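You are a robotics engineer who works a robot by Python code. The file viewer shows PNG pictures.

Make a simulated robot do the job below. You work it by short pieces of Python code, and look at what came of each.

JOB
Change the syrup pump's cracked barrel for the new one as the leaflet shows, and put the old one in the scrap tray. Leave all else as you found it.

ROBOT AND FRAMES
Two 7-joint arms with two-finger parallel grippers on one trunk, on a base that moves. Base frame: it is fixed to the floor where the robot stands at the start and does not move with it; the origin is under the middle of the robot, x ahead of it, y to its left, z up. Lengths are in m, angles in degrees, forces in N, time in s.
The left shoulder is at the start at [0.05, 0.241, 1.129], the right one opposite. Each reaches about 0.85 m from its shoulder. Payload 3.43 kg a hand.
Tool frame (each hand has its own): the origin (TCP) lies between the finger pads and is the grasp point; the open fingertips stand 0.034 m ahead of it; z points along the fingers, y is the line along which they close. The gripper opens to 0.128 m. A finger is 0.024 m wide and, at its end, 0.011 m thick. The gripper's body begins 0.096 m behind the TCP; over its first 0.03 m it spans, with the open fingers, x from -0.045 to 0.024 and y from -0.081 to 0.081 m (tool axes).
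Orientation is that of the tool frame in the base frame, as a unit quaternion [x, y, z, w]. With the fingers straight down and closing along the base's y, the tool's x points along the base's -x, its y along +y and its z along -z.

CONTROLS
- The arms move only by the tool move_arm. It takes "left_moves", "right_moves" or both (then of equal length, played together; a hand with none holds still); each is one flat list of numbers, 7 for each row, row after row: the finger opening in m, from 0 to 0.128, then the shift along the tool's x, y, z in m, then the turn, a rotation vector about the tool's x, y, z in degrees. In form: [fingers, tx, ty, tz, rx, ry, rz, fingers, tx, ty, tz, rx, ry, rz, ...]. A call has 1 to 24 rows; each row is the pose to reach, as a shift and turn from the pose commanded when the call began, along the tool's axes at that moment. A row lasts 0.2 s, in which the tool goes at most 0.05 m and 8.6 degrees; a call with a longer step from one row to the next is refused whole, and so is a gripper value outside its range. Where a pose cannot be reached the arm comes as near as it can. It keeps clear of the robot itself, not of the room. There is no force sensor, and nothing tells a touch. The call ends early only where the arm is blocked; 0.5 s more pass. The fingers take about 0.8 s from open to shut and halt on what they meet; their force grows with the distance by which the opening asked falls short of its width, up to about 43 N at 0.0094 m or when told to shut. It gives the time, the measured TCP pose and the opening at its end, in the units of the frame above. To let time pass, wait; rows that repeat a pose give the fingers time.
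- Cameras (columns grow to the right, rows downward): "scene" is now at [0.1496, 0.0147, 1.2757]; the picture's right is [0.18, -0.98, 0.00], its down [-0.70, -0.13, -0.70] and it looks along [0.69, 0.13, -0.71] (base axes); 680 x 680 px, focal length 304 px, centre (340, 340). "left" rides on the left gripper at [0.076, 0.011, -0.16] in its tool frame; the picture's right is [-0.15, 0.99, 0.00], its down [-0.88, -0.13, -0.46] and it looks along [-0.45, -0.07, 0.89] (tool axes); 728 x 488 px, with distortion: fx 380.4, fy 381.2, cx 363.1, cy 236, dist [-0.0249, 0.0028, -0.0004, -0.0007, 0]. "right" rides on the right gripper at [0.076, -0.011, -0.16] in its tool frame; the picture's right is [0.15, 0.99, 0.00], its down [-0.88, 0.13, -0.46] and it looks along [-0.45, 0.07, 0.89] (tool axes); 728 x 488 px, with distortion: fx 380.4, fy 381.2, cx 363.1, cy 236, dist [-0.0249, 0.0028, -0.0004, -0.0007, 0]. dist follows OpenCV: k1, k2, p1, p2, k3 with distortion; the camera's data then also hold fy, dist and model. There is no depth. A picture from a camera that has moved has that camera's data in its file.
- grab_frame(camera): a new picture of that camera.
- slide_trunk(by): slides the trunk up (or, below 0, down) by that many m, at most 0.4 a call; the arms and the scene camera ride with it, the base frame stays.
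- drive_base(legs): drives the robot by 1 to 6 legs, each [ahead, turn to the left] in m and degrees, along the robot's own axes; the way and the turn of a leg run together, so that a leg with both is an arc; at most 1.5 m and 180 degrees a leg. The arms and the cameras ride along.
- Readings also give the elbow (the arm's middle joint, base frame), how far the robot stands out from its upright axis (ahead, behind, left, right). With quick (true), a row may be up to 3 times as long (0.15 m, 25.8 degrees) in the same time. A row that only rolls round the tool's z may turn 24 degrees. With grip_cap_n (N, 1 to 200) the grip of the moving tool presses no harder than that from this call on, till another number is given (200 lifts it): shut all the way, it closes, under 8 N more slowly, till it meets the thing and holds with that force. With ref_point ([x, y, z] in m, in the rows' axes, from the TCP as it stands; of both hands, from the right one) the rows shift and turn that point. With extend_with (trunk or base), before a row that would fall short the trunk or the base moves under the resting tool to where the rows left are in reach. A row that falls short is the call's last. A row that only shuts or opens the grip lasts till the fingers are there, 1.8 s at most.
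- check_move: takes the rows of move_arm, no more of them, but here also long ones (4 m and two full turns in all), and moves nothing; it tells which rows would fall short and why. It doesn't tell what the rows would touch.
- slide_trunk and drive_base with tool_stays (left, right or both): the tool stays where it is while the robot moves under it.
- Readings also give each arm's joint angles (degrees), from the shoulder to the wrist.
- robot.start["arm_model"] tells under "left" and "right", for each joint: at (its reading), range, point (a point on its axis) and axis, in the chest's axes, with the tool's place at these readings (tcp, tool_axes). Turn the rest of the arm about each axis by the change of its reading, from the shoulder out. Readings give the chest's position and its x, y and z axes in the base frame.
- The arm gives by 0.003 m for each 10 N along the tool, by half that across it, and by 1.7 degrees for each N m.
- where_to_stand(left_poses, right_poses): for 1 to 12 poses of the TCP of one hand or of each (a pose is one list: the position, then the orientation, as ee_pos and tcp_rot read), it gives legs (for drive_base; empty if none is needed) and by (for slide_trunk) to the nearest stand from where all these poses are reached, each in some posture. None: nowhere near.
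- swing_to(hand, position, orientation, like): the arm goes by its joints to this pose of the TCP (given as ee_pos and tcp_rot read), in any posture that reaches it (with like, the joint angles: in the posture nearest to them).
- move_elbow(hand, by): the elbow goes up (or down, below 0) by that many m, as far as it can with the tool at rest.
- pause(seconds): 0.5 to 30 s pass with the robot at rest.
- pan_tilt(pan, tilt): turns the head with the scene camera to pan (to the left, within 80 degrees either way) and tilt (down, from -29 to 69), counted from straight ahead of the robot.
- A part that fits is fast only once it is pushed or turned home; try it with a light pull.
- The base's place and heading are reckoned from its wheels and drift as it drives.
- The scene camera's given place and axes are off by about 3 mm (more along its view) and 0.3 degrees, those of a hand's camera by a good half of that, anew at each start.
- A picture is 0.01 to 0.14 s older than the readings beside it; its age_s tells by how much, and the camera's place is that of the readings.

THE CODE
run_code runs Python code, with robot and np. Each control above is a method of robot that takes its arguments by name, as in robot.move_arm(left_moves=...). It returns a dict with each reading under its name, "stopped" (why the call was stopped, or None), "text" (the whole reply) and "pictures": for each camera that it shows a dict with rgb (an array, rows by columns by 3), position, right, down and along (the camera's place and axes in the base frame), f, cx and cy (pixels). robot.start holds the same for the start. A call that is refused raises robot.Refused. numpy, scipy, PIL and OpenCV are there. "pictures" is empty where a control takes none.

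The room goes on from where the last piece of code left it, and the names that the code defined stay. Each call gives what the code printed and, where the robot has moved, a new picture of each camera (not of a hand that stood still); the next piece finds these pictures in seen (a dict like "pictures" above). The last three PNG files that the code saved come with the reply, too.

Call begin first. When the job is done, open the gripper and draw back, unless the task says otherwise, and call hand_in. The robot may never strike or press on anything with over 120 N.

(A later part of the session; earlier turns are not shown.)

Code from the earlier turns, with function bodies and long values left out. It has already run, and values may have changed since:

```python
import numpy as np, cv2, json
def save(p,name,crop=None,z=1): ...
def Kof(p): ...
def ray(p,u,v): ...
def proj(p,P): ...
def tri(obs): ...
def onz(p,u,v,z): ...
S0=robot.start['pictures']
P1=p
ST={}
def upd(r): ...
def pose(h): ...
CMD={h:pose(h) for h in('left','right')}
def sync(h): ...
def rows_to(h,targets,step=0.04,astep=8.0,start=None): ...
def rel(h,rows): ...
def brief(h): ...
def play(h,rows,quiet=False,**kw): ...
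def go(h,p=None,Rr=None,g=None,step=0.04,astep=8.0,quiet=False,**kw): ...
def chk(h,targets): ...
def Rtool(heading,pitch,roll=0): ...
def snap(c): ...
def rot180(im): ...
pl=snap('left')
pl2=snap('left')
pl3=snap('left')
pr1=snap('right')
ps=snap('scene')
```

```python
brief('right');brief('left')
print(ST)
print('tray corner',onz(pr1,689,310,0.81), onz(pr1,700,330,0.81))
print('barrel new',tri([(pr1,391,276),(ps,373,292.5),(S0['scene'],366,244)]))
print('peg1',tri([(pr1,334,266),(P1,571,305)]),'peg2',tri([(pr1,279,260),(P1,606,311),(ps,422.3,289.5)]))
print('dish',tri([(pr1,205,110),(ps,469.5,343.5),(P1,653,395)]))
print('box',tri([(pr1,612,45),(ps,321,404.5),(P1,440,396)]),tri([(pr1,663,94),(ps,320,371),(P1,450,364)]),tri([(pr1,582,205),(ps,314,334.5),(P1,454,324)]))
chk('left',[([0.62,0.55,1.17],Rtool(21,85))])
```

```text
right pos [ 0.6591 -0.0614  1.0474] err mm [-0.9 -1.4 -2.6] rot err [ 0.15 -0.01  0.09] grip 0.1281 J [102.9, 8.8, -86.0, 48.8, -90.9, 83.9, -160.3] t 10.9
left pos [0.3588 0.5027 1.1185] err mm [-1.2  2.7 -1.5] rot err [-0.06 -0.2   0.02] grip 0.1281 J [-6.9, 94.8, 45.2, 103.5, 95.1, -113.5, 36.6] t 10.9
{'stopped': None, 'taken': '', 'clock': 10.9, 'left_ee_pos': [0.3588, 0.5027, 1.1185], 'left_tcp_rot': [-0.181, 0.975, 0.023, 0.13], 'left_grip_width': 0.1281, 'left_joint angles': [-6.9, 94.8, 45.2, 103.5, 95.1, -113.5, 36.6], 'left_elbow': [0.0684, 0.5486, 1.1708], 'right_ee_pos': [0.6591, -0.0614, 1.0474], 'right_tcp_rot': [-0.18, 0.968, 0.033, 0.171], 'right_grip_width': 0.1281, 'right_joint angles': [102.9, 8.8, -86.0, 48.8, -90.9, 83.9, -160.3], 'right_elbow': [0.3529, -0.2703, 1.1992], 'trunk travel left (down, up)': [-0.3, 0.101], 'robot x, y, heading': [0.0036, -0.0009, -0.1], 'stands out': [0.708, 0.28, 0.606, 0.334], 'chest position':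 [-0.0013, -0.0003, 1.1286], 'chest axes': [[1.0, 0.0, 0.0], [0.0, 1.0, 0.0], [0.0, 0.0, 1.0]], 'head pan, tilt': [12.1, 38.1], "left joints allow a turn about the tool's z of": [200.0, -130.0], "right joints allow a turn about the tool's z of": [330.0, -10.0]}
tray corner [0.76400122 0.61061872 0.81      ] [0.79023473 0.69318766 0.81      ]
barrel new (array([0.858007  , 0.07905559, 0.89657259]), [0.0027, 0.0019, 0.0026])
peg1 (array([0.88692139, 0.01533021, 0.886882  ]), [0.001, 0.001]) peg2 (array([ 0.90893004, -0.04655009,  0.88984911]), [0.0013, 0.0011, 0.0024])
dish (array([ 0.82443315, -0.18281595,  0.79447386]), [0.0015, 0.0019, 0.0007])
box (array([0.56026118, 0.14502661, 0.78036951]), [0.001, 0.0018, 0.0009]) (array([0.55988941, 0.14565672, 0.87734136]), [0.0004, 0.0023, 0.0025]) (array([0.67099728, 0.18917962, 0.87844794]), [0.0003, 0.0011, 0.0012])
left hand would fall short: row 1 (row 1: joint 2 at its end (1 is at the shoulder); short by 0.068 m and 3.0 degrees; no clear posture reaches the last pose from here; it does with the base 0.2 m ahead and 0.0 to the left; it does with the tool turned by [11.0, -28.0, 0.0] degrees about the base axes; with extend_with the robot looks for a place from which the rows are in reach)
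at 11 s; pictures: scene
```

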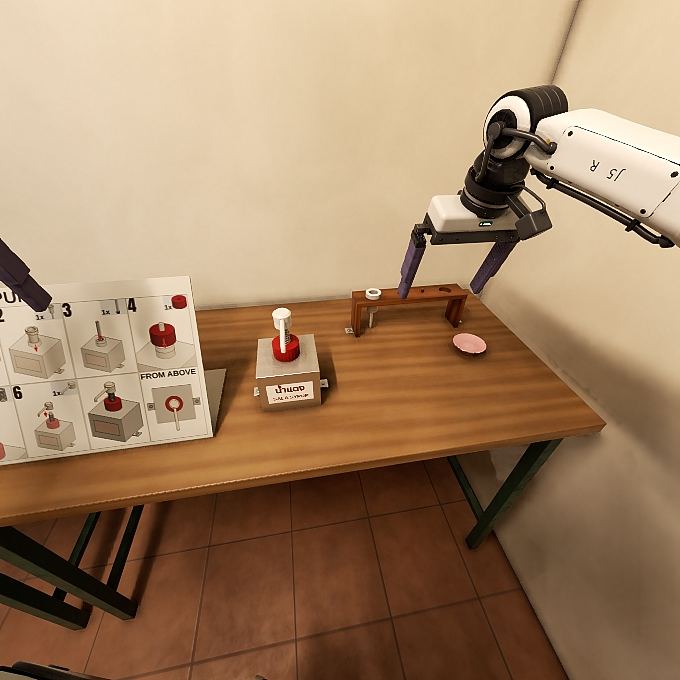

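```python
r=go('right',[0.42,-0.16,1.12],Rtool(0,85))
r=upd(robot.pan_tilt(pan=0,tilt=69))
print(r['text'])
H0=21.4
def T2B(u,v,z):
    c,s=np.cos(np.radians(H0)),np.sin(np.radians(H0));return np.array([c*u-s*v,s*u+c*v,z])
def B2T(P):
    c,s=np.cos(np.radians(H0)),np.sin(np.radians(H0));return np.round(np.array([c*P[0]+s*P[1],-s*P[0]+c*P[1],P[2]]),4)
q=list(Rtool(H0,90).as_quat())
w=robot.where_to_stand(right_poses=[list(T2B(*t))+q for t in [(0.635,-0.009,0.92),(0.635,-0.009,1.08),(0.83,-0.24,0.91),(0.83,-0.24,1.05),(0.83,-0.445,0.92),(0.70,-0.47,0.83)]])
print(w['text'])
```

```text
right pos [ 0.4192 -0.1618  1.118 ] err mm [-0.8 -1.8 -2. ] rot err [-0.01 -0.39  0.23] grip 0.1281 J [121.6, 38.5, -88.2, 100.9, -66.0, 103.3, -114.6] t 12.8
clock: 14.1
left_ee_pos: [0.3588, 0.5027, 1.1185]
left_tcp_rot: [-0.181, 0.975, 0.023, 0.13]
left_grip_width: 0.1281
left_joint angles: [-6.9, 94.9, 45.2, 103.4, 95.2, -113.5, 36.5]
left_elbow: [0.0709, 0.5506, 1.1651]
right_ee_pos: [0.419, -0.1617, 1.1181]
right_tcp_rot: [-0.001, 0.999, -0.001, 0.045]
right_grip_width: 0.1281
right_joint angles: [121.6, 38.3, -88.3, 100.7, -65.8, 103.5, -114.7]
right_elbow: [0.2667, -0.4171, 1.2619]
trunk travel left (down, up): [-0.3, 0.101]
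robot x, y, heading: [0.0036, -0.0009, -0.1]
stands out: [0.454, 0.28, 0.606, 0.478]
chest position: [0.0007, 0.0004, 1.1286]
chest axes: [[1.0, 0.0, 0.0], [0.0, 1.0, 0.0], [0.0, 0.0, 1.0]]
head pan, tilt: [0.0, 68.7]
legs: [[0.3, 0.0], [0.0, 30.0]]
by: 0.0
at 14 s; pictures: scene, right
```

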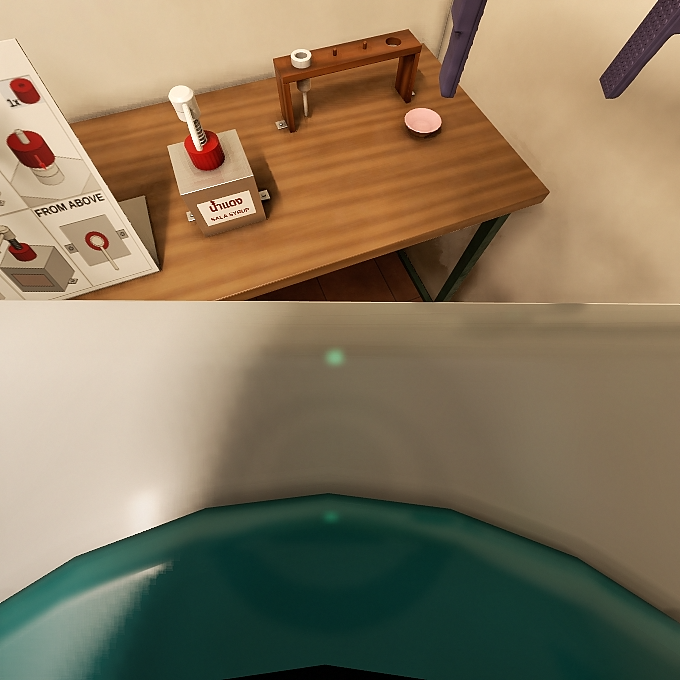

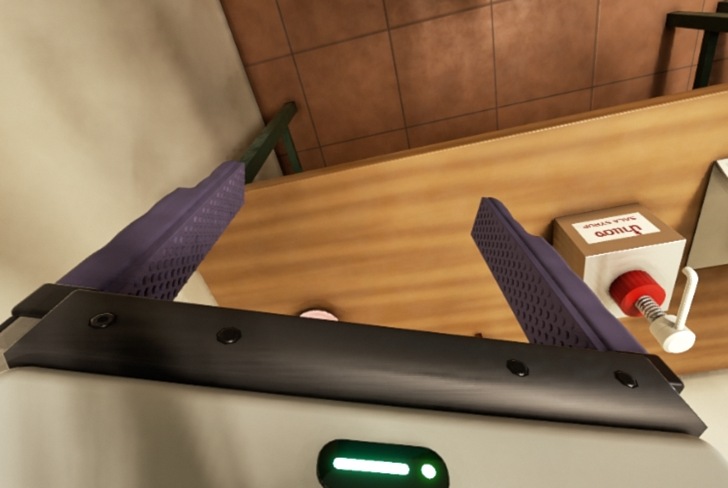

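```python
r=upd(robot.pan_tilt(pan=5,tilt=45))
chk('left',[([0.36,0.28,1.10],Rtool(30,125))])
r=go('left',[0.36,0.28,1.10],Rtool(30,125))
print(ST['left_elbow'])
pl=snap('left');save(rot180(pl['rgb']),'a.png',None,2)
```

```text
every row is in reach
left pos [0.3607 0.2808 1.1026] err mm [0.7 0.8 2.6] rot err [-0.25 -0.11 -0.01] grip 0.1281 J [-36.7, 133.9, 39.9, 86.6, 153.2, -106.9, 57.3] t 17.9
[0.1951, 0.4545, 1.2997]
at 18 s; pictures: scene, left, a.png
```

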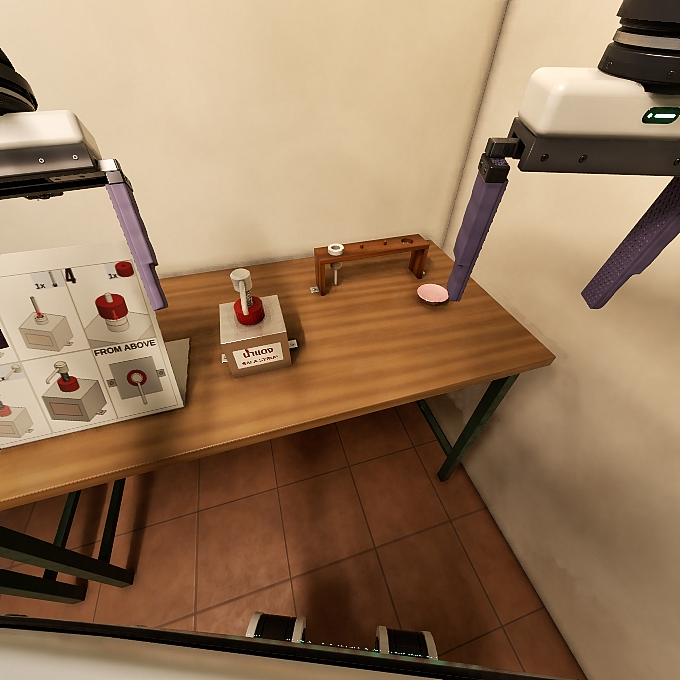

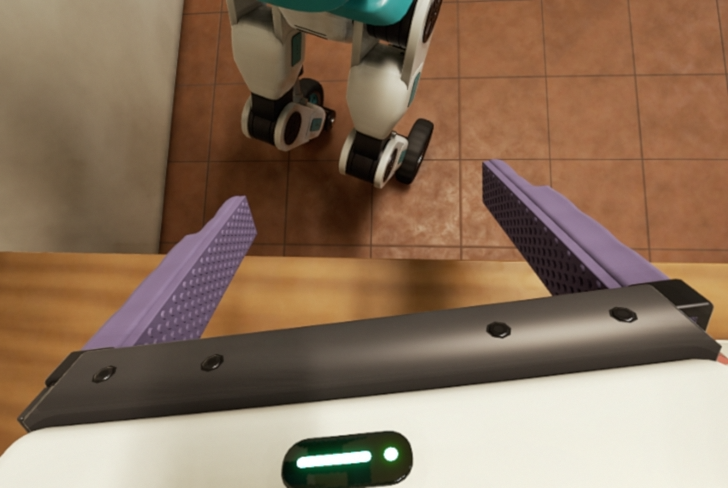

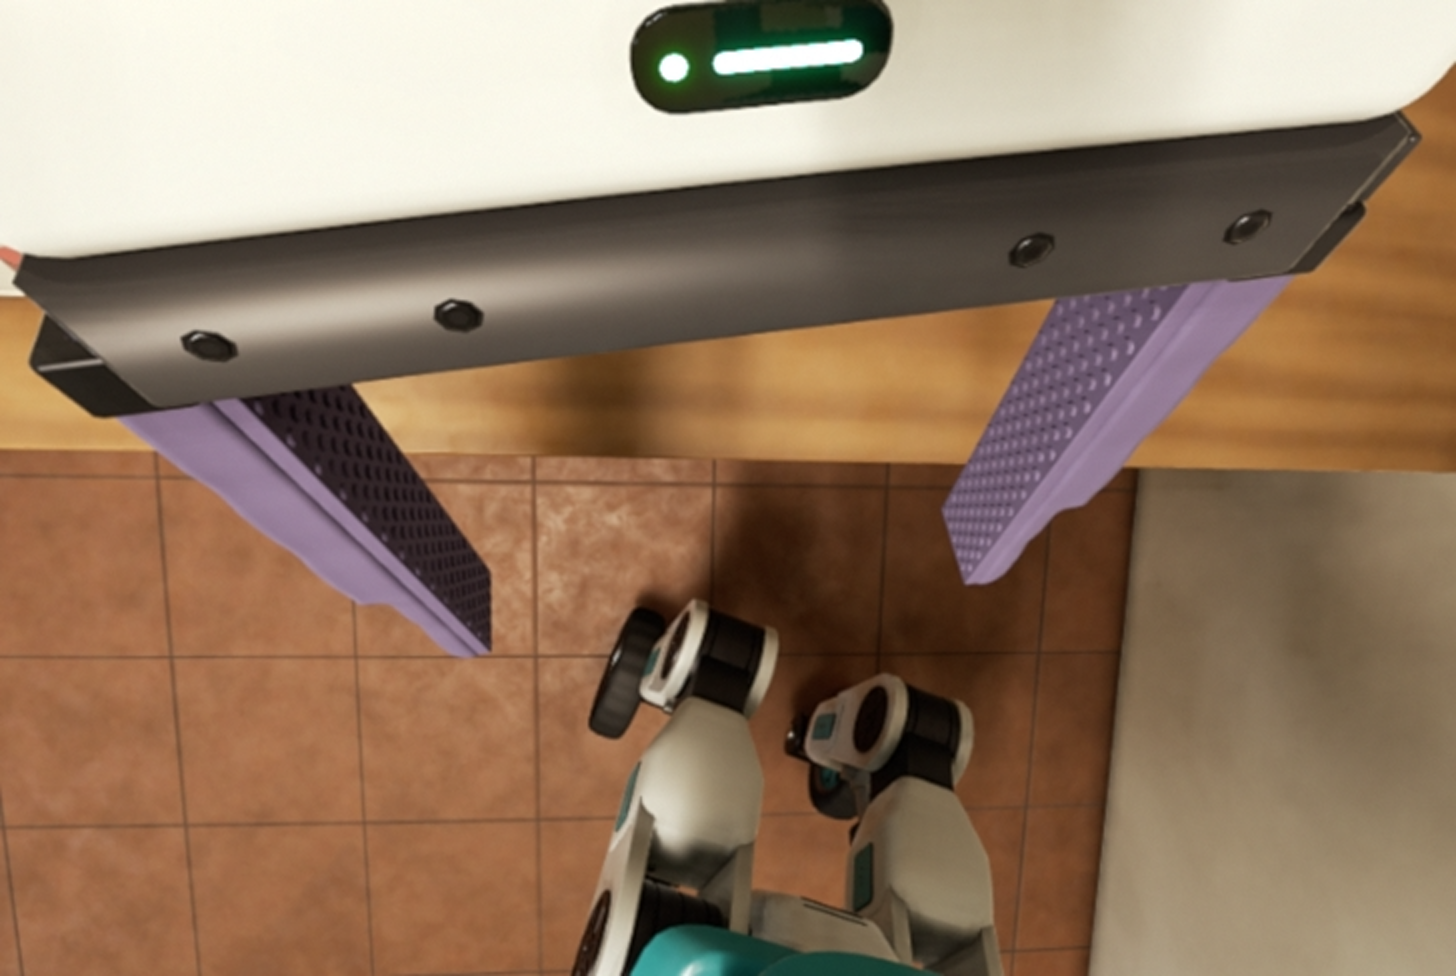

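```python
plA=pl
chk('left',[([0.33,0.22,1.02],Rtool(35,145))])
r=go('left',[0.33,0.22,1.02],Rtool(35,145))
print(ST['left_elbow'])
r=upd(robot.pause(seconds=1))
plB=snap('left');save(plB,'a.png',None,2);save(plA,'b.png',(182,0,546,244),4)
```

```text
every row is in reach
left pos [0.3284 0.2219 1.0205] err mm [-1.6  1.9  0.5] rot err [ 0.11  0.31 -0.35] grip 0.1281 J [-51.6, 133.6, 38.0, 93.0, 164.3, -97.3, 58.2] t 19.0
[0.2332, 0.4564, 1.2566]
at 20 s; pictures: scene, left, a.png, b.png
```

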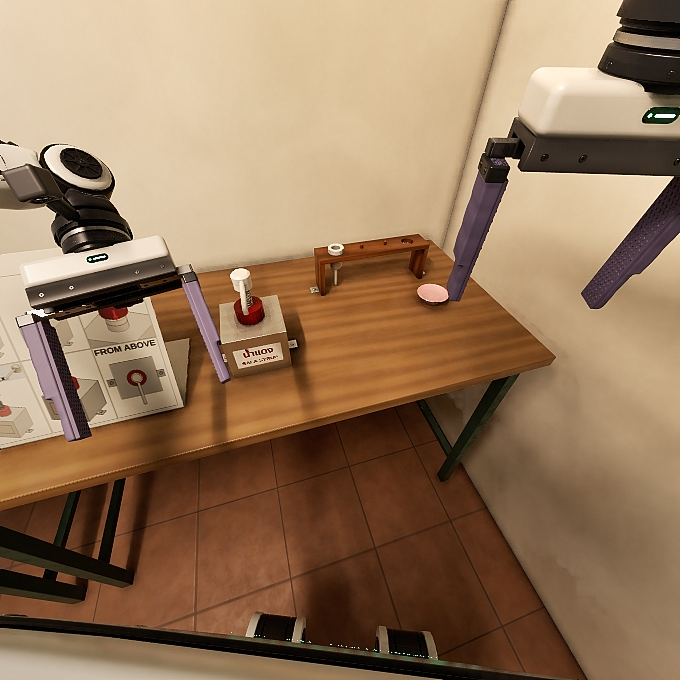

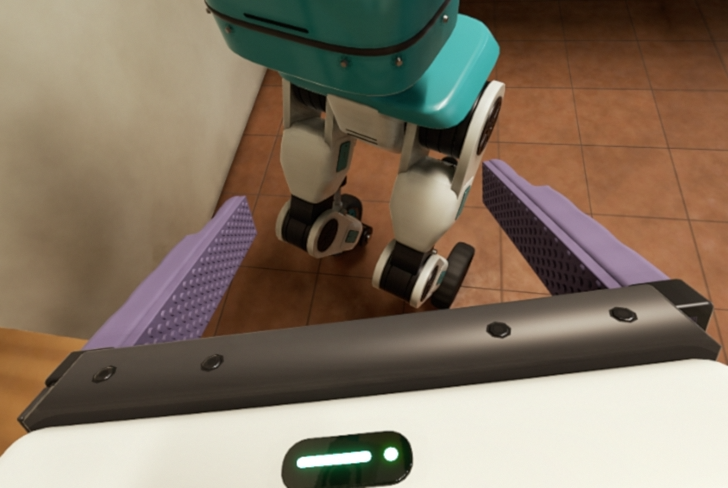

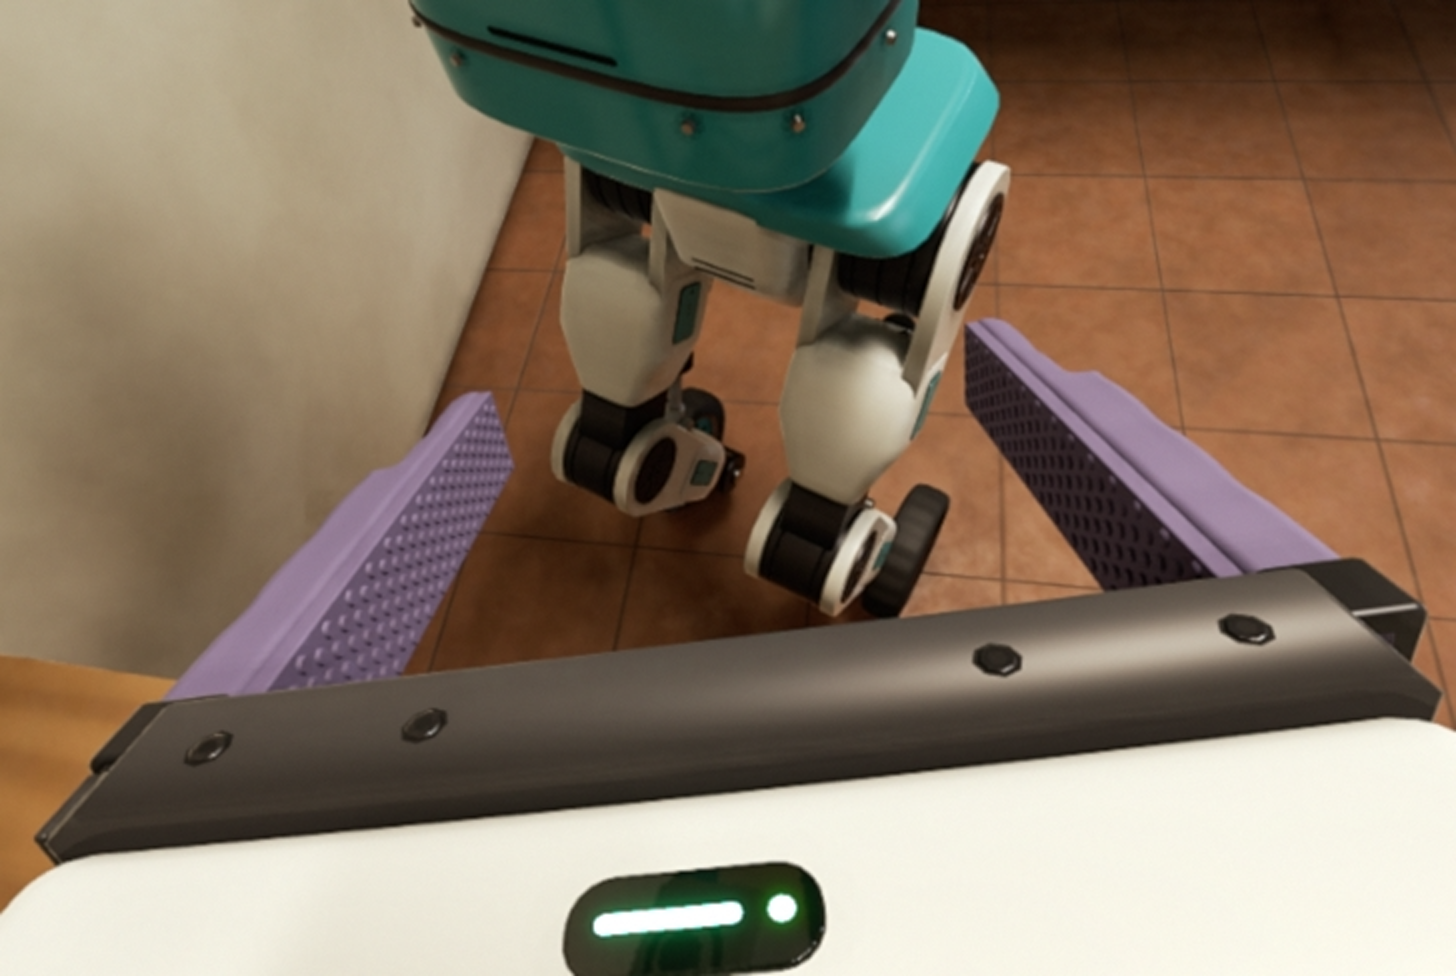

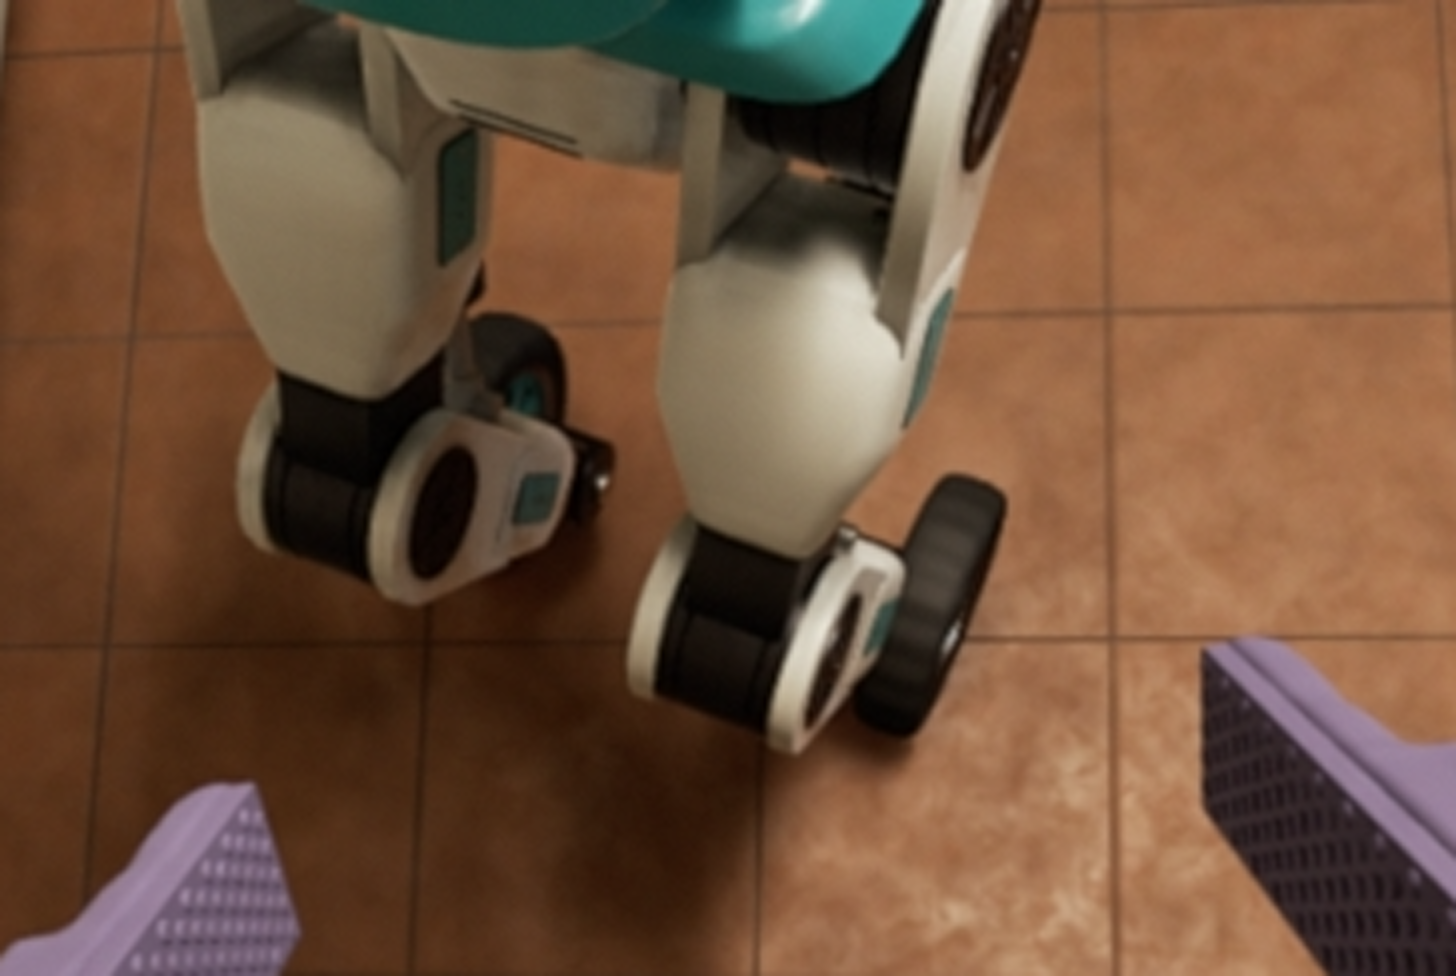

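```python
def ony(p,u,v,y):
    o,d=ray(p,u,v);return o+d*(y-o[1])/d[1]
print('belly vent',ony(plB,276,23,0),'belly bottom',ony(plB,290,72,0),'pelvis',ony(plB,361,136,0))
print('pelvis tri',tri([(plB,376,141),(plA,182+578/4,150/4)]))
print('hip cover corner',tri([(plB,441,112),(plA,182+800/4,8/4)]))
print('knee',tri([(plB,416,305),(plA,182+790/4,748/4)]))
print('wall',B2T(onz(plB,233,165,0)),B2T(onz(plB,266,70,0)),B2T(onz(plA,161,250,0)),B2T(onz(plA,183,2,0)))
print('edge',B2T(onz(plA,20,253,0.78)),B2T(onz(plA,500,261,0.78)))
r=go('left',[0.33,0.36,1.15],Rtool(10,85))
print(ST['left_elbow'])
```

```text
belly vent [0.13770964 0.         0.95030348] belly bottom [0.14111874 0.         0.8941695 ] pelvis [0.03353479 0.         0.68069201]
pelvis tri (array([0.04608951, 0.03973024, 0.69913564]), [0.0012, 0.0012])
hip cover corner (array([-0.01505718,  0.12004153,  0.73987811]), [0.0021, 0.0021])
knee (array([0.19491142, 0.18654861, 0.45909038]), [0.0014, 0.0014])
wall [-0.3981 -0.6994  0.    ] [-0.965  -0.7144  0.    ] [ 0.3633 -0.6938  0.    ] [-0.6129 -0.7095  0.    ]
edge [ 0.4356 -0.3989  0.78  ] [0.4303 0.276  0.78  ]
left pos [0.3325 0.3595 1.1516] err mm [ 2.5 -0.5  1.6] rot err [ 0.28 -0.27 -0.11] grip 0.1281 J [-8.0, 115.1, 44.0, 109.8, 123.4, -107.0, 47.1] t 22.2
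[0.085, 0.5172, 1.2714]
at 22 s; pictures: scene, left
```

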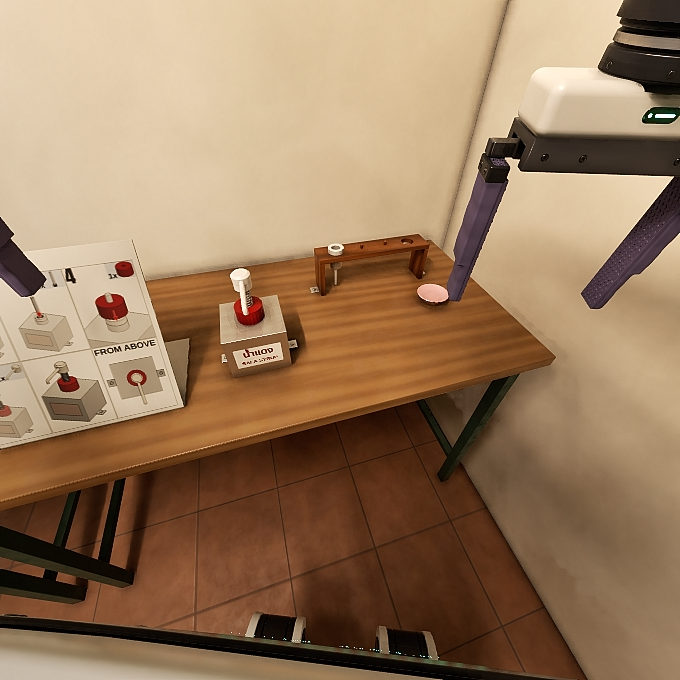

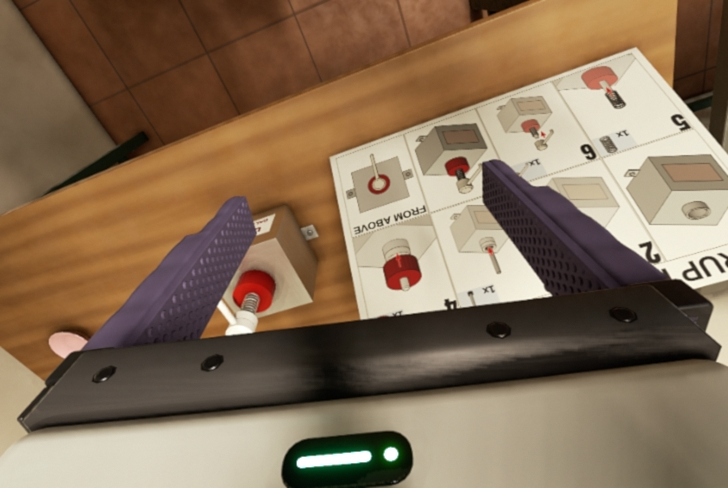

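```python
r=upd(robot.drive_base(legs=[[0.262,21.4]]))
print(r['text'])
r=upd(robot.pan_tilt(pan=-10,tilt=48))
r=upd(robot.pause(seconds=2))
print(r['text'])
sync('left');sync('right')
```

```text
clock: 24.6
left_ee_pos: [0.4431, 0.504, 1.1512]
left_tcp_rot: [-0.267, 0.963, 0.013, 0.042]
left_grip_width: 0.1281
left_joint angles: [-8.1, 115.2, 43.9, 109.8, 123.5, -107.0, 47.2]
left_elbow: [0.1554, 0.5606, 1.2741]
right_ee_pos: [0.7097, 0.0477, 1.1166]
right_tcp_rot: [-0.183, 0.982, 0.007, 0.045]
right_grip_width: 0.1281
right_joint angles: [121.5, 38.4, -88.3, 100.8, -65.9, 103.4, -114.6]
right_elbow: [0.6624, -0.2459, 1.2649]
trunk travel left (down, up): [-0.301, 0.1]
robot x, y, heading: [0.2625, 0.0503, 20.8]
stands out: [0.453, 0.28, 0.588, 0.479]
chest position: [0.2615, 0.0498, 1.129]
chest axes: [[0.9336, 0.3583, -0.0001], [-0.3583, 0.9336, 0.0], [0.0001, 0.0001, 1.0]]
head pan, tilt: [5.0, 45.0]
clock: 27.8
left_ee_pos: [0.4432, 0.504, 1.1512]
left_tcp_rot: [-0.267, 0.963, 0.013, 0.042]
left_grip_width: 0.1281
left_joint angles: [-8.1, 115.2, 43.9, 109.8, 123.5, -107.0, 47.2]
left_elbow: [0.1577, 0.5587, 1.2698]
right_ee_pos: [0.7098, 0.0477, 1.1166]
right_tcp_rot: [-0.183, 0.982, 0.007, 0.045]
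right_grip_width: 0.1281
right_joint angles: [121.5, 38.4, -88.3, 100.8, -65.9, 103.4, -114.6]
right_elbow: [0.6624, -0.2459, 1.2649]
trunk travel left (down, up): [-0.301, 0.1]
robot x, y, heading: [0.2627, 0.0503, 20.8]
stands out: [0.453, 0.28, 0.587, 0.479]
chest position: [0.2616, 0.0498, 1.129]
chest axes: [[0.9336, 0.3583, 0.0], [-0.3583, 0.9336, 0.0], [0.0, 0.0, 1.0]]
head pan, tilt: [-10.1, 48.0]
at 28 s; pictures: scene, right, left
```

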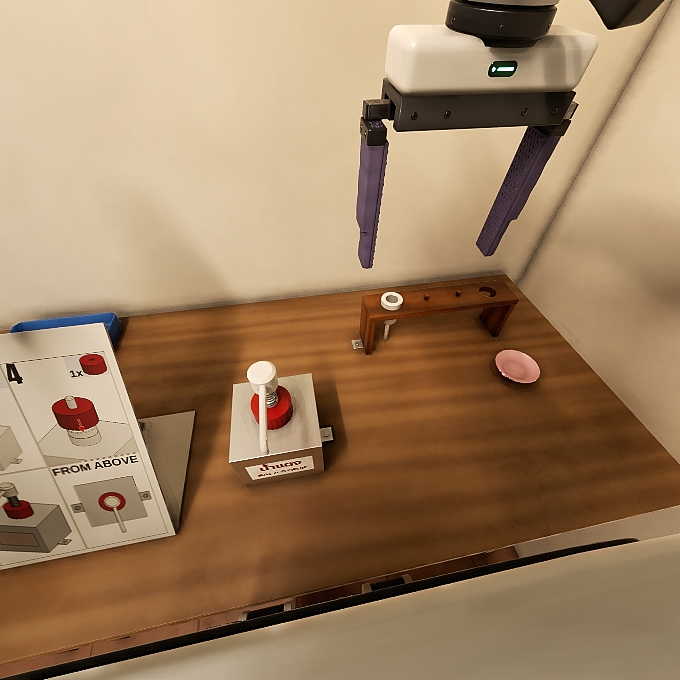

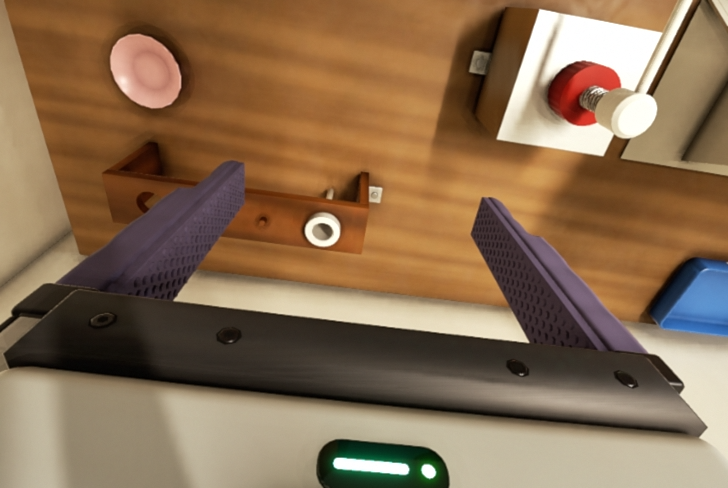

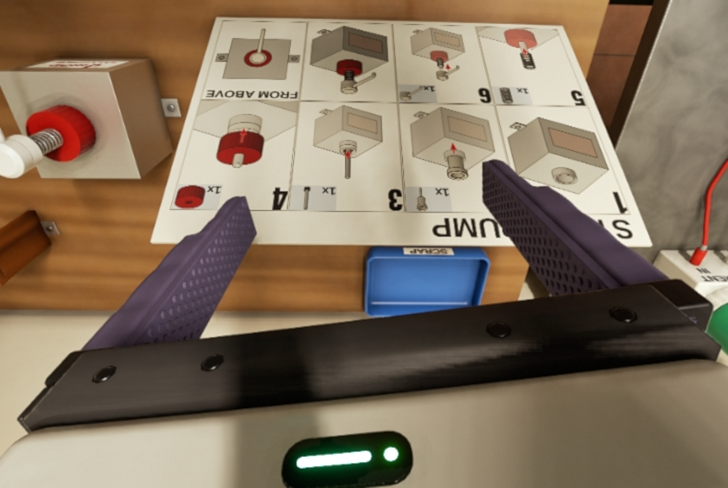

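```python
A=dict(seen)
def TT(obs):
    X,e=tri(obs);return B2T(X),e
print('head top',TT([(A['scene'],262,371.5),(A['right'],634,116)]))
print('box FR top',TT([(A['scene'],323,446),(A['right'],540,9)]))
print('box BR top',TT([(A['scene'],312,374),(A['right'],497,139),]))
print('box BL top',TT([(A['scene'],233,384),(A['right'],604,156),(A['left'],140,177)]))
print('box FL top',TT([(A['scene'],229,461),(A['right'],662,32),(A['left'],109,69)]))
print('new barrel',TT([(A['scene'],392,298.5),(A['right'],322,231)]))
print('leaf TR',TT([(A['scene'],103,322),(A['left'],150,243)]), 'TL',B2T(onz(A['left'],652,247,1.027)))
for uv in [(366,248),(490,250),(364,312),(483,312)]: print('tray',B2T(onz(A['left'],*uv,0.81)))
def settle(t=1.0):
    return upd(robot.pause(seconds=t))
def goT(h,u,v,z,Rr=None,g=None,fix=1,t=0.8,tol=0.0004,**kw):
    P=T2B(u,v,z);Rr=CMD[h][1] if Rr is None else Rr
    r=go(h,P,Rr,g,quiet=True,**kw)
    if r['stopped']: return r
    settle(t)
    for i in range(fix):
        p,Rm=pose(h)
        if np.linalg.norm(p-P)>tol:
            CMD[h]=(p,CMD[h][1])
            r=go(h,P,Rr,quiet=True);settle(t)
    bT(h);return r
def bT(h):
    p,Rr=pose(h);pc,Rc=CMD[h]
    print(h,'T',B2T(p),'err mm',np.round(B2T(p-pc)*1000,1),'rot err',np.round((Rr*Rc.inv()).as_rotvec(degrees=True),2),'grip',ST[h+'_grip_width'],'J',ST[h+'_joint angles'],'elb',np.round(B2T(ST[h+'_elbow']),2),'t',ST['clock'])
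def RT(hd,pitch=90,roll=0): return Rtool(H0+hd,pitch,roll)
def chkT(h,ts): return chk(h,[(T2B(*t[:3]),t[3]) for t in ts])
chkT('right',[(0.635,-0.009,1.08,RT(0)),(0.635,-0.009,0.92,RT(0)),(0.635,-0.009,1.08,RT(0)),(0.83,-0.24,1.04,RT(0)),(0.83,-0.24,0.91,RT(0)),(0.83,-0.445,0.93,RT(0)),(0.70,-0.47,0.83,RT(0))])
```

```text
head top (array([ 0.6339, -0.0139,  0.9807]), [0.0019, 0.0019])
box FR top (array([ 0.5742, -0.0733,  0.8814]), [0.0012, 0.0012])
box BR top (array([ 0.6932, -0.0729,  0.8802]), [0.001, 0.001])
box BL top (array([0.6942, 0.0482, 0.8802]), [0.0029, 0.0021, 0.0012])
box FL top (array([0.5751, 0.0481, 0.8776]), [0.0038, 0.0029, 0.0016])
new barrel (array([ 0.8216, -0.2422,  0.901 ]), [0.0027, 0.0027])
leaf TR (array([0.6784, 0.14  , 1.0468]), [0.0015, 0.0015]) TL [0.6897 0.5722 1.027 ]
tray [0.839  0.3234 0.81  ]
tray [0.841  0.5198 0.81  ]
tray [0.9738 0.3234 0.81  ]
tray [0.9733 0.5341 0.81  ]
every row is in reach
at 28 s; pictures: scene
```

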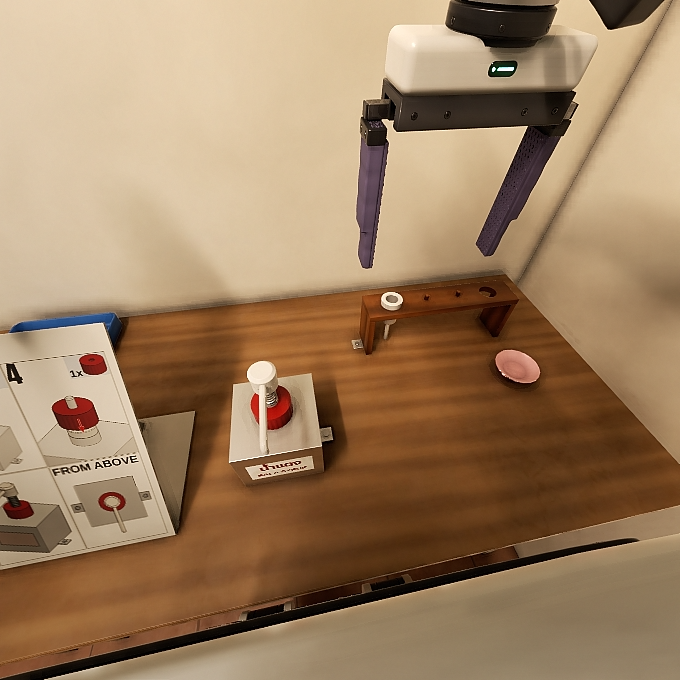

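```python
V={}
goT('right',0.822,-0.242,1.02,RT(0));V['r1']=snap('right')
goT('right',0.822,-0.38,0.99,RT(0));V['r2']=snap('right')
goT('right',0.75,-0.34,0.93,RT(0,60));V['r3']=snap('right')
save(rot180(V['r1']['rgb']),'a.png',(100,170,640,488),2.6)
save(rot180(V['r2']['rgb']),'b.png',(100,170,640,488),2.6)
save(rot180(V['r3']['rgb']),'c.png',(0,150,728,488),2)
```

```text
right T [ 0.8236 -0.2428  1.0185] err mm [ 1.6 -0.8 -1.5] rot err [ 0.34  0.06 -0.08] grip 0.1281 J [107.6, 27.5, -96.5, 67.4, -76.1, 97.3, -140.3] elb [ 0.58 -0.42  1.21] t 31.4
right T [ 0.8238 -0.3813  0.9912] err mm [ 1.8 -1.3  1.2] rot err [ 0.02 -0.11 -0.08] grip 0.1281 J [105.2, 42.3, -97.3, 67.6, -80.8, 96.9, -155.2] elb [ 0.54 -0.49  1.19] t 34.9
right T [ 0.7502 -0.3387  0.9311] err mm [0.2 1.3 1.1] rot err [0.02 0.04 0.32] grip 0.1281 J [101.9, 67.8, -101.8, 123.5, -112.2, 70.4, -120.3] elb [ 0.44 -0.57  1.15] t 38.2
at 38 s; pictures: scene, right, a.png, b.png, c.png
```

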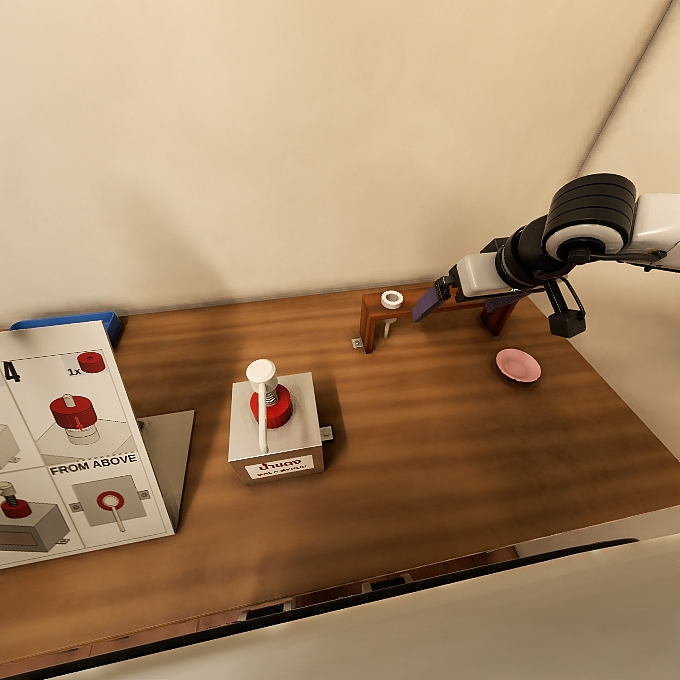

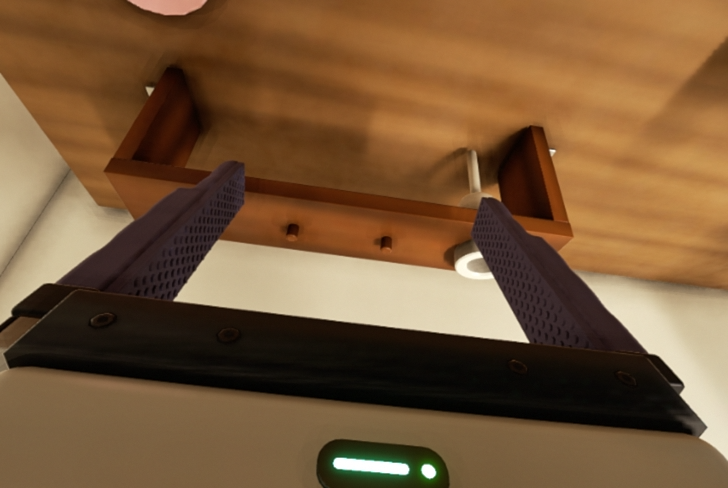

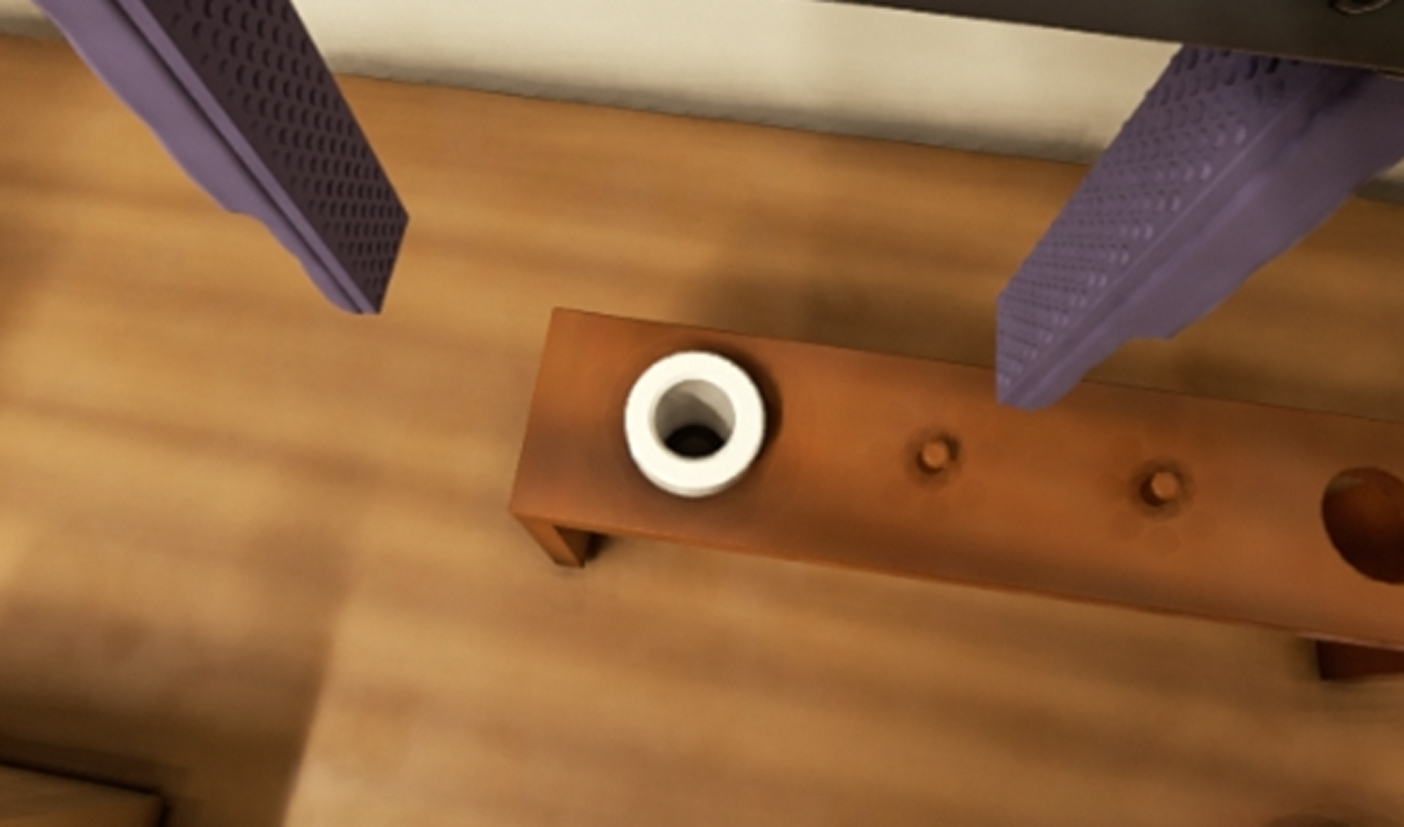

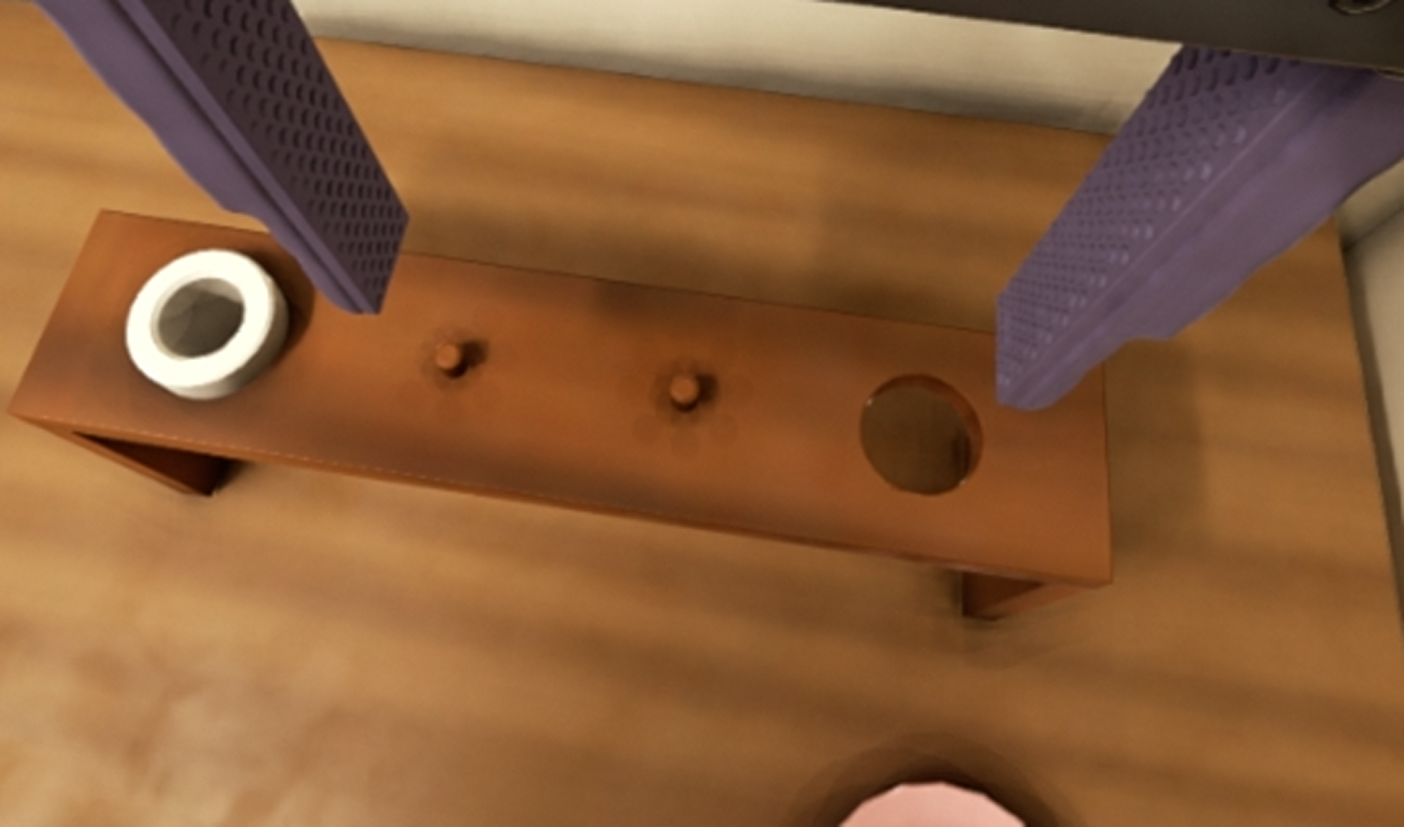

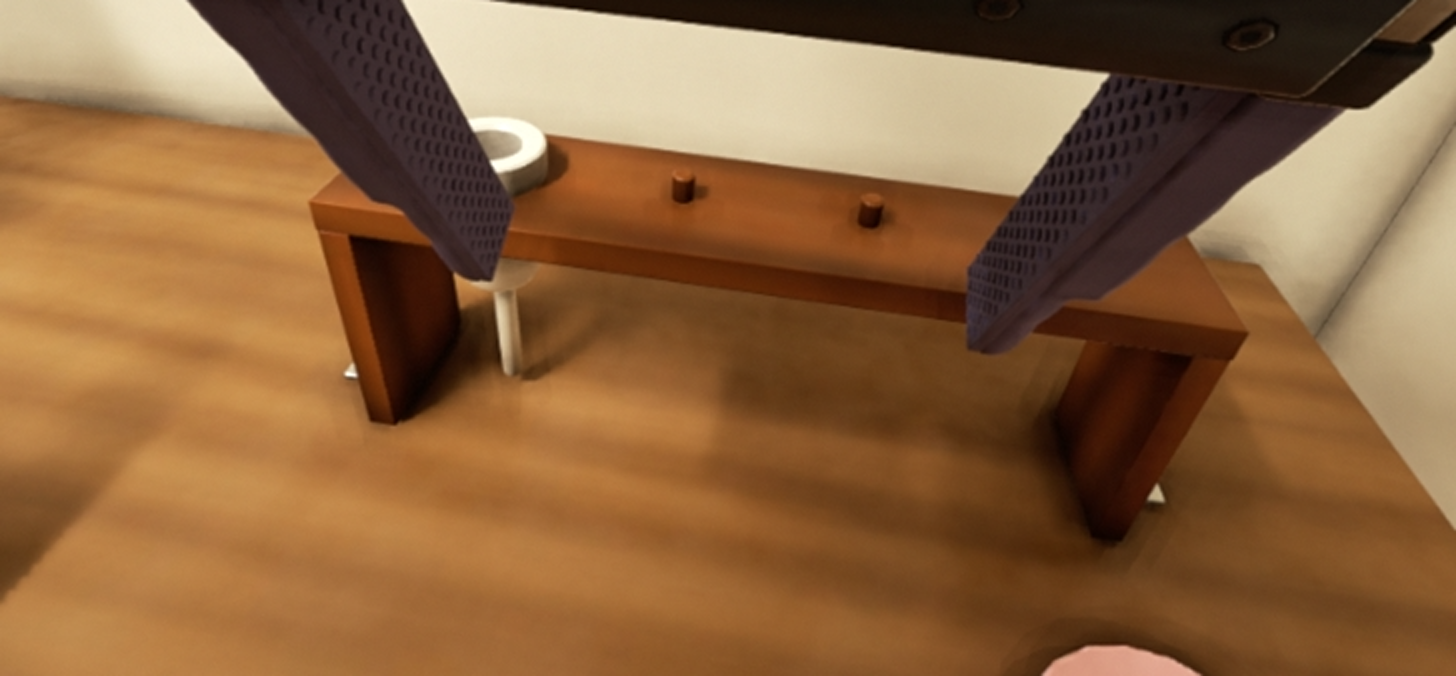

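```python
goT('right',0.80,-0.26,1.0,RT(0),fix=0)
P0=T2B(0.822,-0.242,0.97)
rng=np.random.default_rng(0)
def barrel_px(p):
    im=p['rgb'].astype(float);m=((im.min(2)>170)&(np.arange(488)[:,None]<280)).astype(np.uint8)
    n,lab,st,c=cv2.connectedComponentsWithStats(m)
    best=None
    for i in range(1,n):
        if st[i,4]>500 and abs(c[i,0]-364)<70 and abs(c[i,1]-180)<70: best=i
    cs=cv2.findContours((lab==best).astype(np.uint8),cv2.RETR_CCOMP,cv2.CHAIN_APPROX_NONE)
    cn=[cs[0][i] for i in range(len(cs[0])) if cs[1][0][i][3]<0][0]
    return np.array(cv2.fitEllipse(cn)[0])
log=[]
for k in range(8):
    if k>0 and k<6:
        d=rng.normal(size=3);d[2]=abs(d[2]);d*=0.02/np.linalg.norm(d)
        go('right',P0+d,quiet=True)
    if k<7: go('right',P0,quiet=True)
    a=B2T(pose('right')[0]-P0)
    settle(1.5)
    p=snap('right');uv=barrel_px(p)
    e=B2T(pose('right')[0]-P0)
    print(k,'imm',a*1000,'read err',e*1000,'px',np.round(uv,2),'est',B2T(onz(p,*uv,0.90)),'cam',B2T(p['position']),'chest',ST['chest position'])
```

```text
right T [ 0.7985 -0.2575  1.0018] err mm [-1.5  2.5  1.8] rot err [0.11 0.02 0.39] grip 0.1281 J [106.1, 33.4, -95.5, 77.0, -77.6, 96.4, -137.0] elb [ 0.57 -0.45  1.2 ] t 40.4
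0 imm [-0.   1.7  0.2] read err [0.1 2.  0.3] px [354.95 176.46] est [ 0.8212 -0.2426  0.9   ] cam [ 0.746  -0.2498  1.1294] chest [0.2624, 0.0493, 1.1263]
1 imm [0.2 3.  1.6] read err [0.4 2.8 1.4] px [353.73 175.36] est [ 0.8214 -0.2445  0.9   ] cam [ 0.746  -0.2506  1.1313] chest [0.2621, 0.0478, 1.1309]
2 imm [-1.1  2.6  1. ] read err [-1.   2.4  0.7] px [354.13 177.85] est [ 0.8221 -0.2444  0.9   ] cam [ 0.7456 -0.2508  1.1302] chest [0.2621, 0.0478, 1.1309]
3 imm [-2.1  1.5  2.5] read err [-1.5  2.   1. ] px [355.45 178.29] est [ 0.8215 -0.2434  0.9   ] cam [ 0.7441 -0.2507  1.1322] chest [0.2622, 0.0488, 1.1298]
4 imm [-0.1  3.1  2.6] read err [-0.7  3.   2.7] px [354.08 176.57] est [ 0.822  -0.2423  0.9   ] cam [ 0.7458 -0.249   1.1324] chest [0.2622, 0.0488, 1.1298]
5 imm [-1.8  2.5  1.6] read err [-1.8  2.4  1.9] px [354.33 176.89] est [ 0.8221 -0.2424  0.9   ] cam [ 0.7458 -0.2493  1.1322] chest [0.2622, 0.0488, 1.1298]
6 imm [-1.8  2.4  1.8] read err [-1.8  2.4  1.8] px [354.29 176.75] est [ 0.8219 -0.2423  0.9   ] cam [ 0.7457 -0.2492  1.1322] chest [0.2622, 0.0488, 1.1298]
7 imm [-1.8  2.4  1.8] read err [-1.8  2.4  1.8] px [354.3  176.81] est [ 0.822  -0.2424  0.9   ] cam [ 0.7458 -0.2493  1.1322] chest [0.2622, 0.0488, 1.1298]
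at 60 s; pictures: scene, right
```

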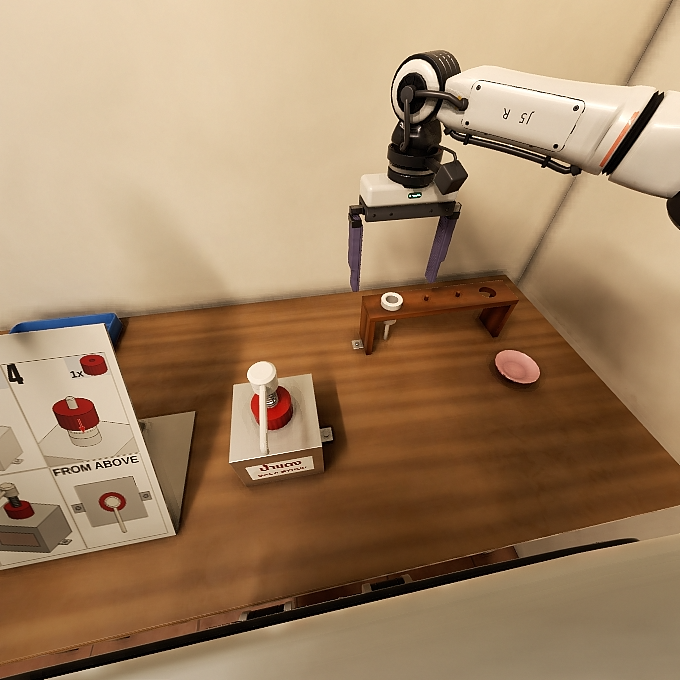

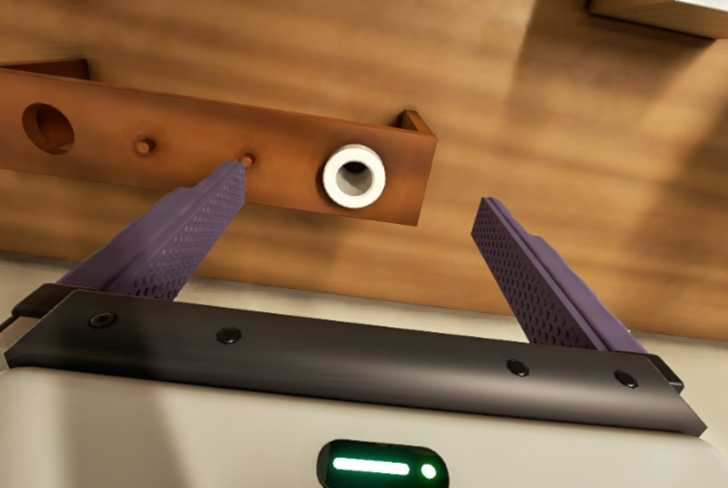

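```python
V['r4']=snap('right')
goT('right',0.75,-0.2,1.06,RT(0),fix=0)
goT('right',0.634,-0.013,1.06,RT(0),fix=0);V['p1']=snap('right')
save(rot180(V['p1']['rgb']),'a.png',(200,170,520,488),4)
chkT('right',[(0.634,-0.15,1.06,RT(45,70)),(0.634,-0.11,0.96,RT(80,40))])
```

```text
right T [ 0.7499 -0.1963  1.0618] err mm [-0.1  3.7  1.8] rot err [0.11 0.02 0.28] grip 0.1281 J [111.9, 29.5, -91.7, 84.2, -71.7, 100.8, -124.5] elb [ 0.57 -0.43  1.23] t 61.6
right T [ 0.6324 -0.0102  1.0626] err mm [-1.6  2.8  2.6] rot err [0.11 0.02 0.39] grip 0.1281 J [116.5, 6.1, -88.3, 89.8, -63.6, 94.2, -95.5] elb [ 0.59 -0.3   1.27] t 64.0
right hand would fall short: row 2 (row 2: joint 7 at its end (1 is at the shoulder); short by 0.027 m and 14.0 degrees; another posture of the arm reaches the last pose; with extend_with the robot looks for a place from which the rows are in reach)
at 64 s; pictures: scene, right, a.png
```

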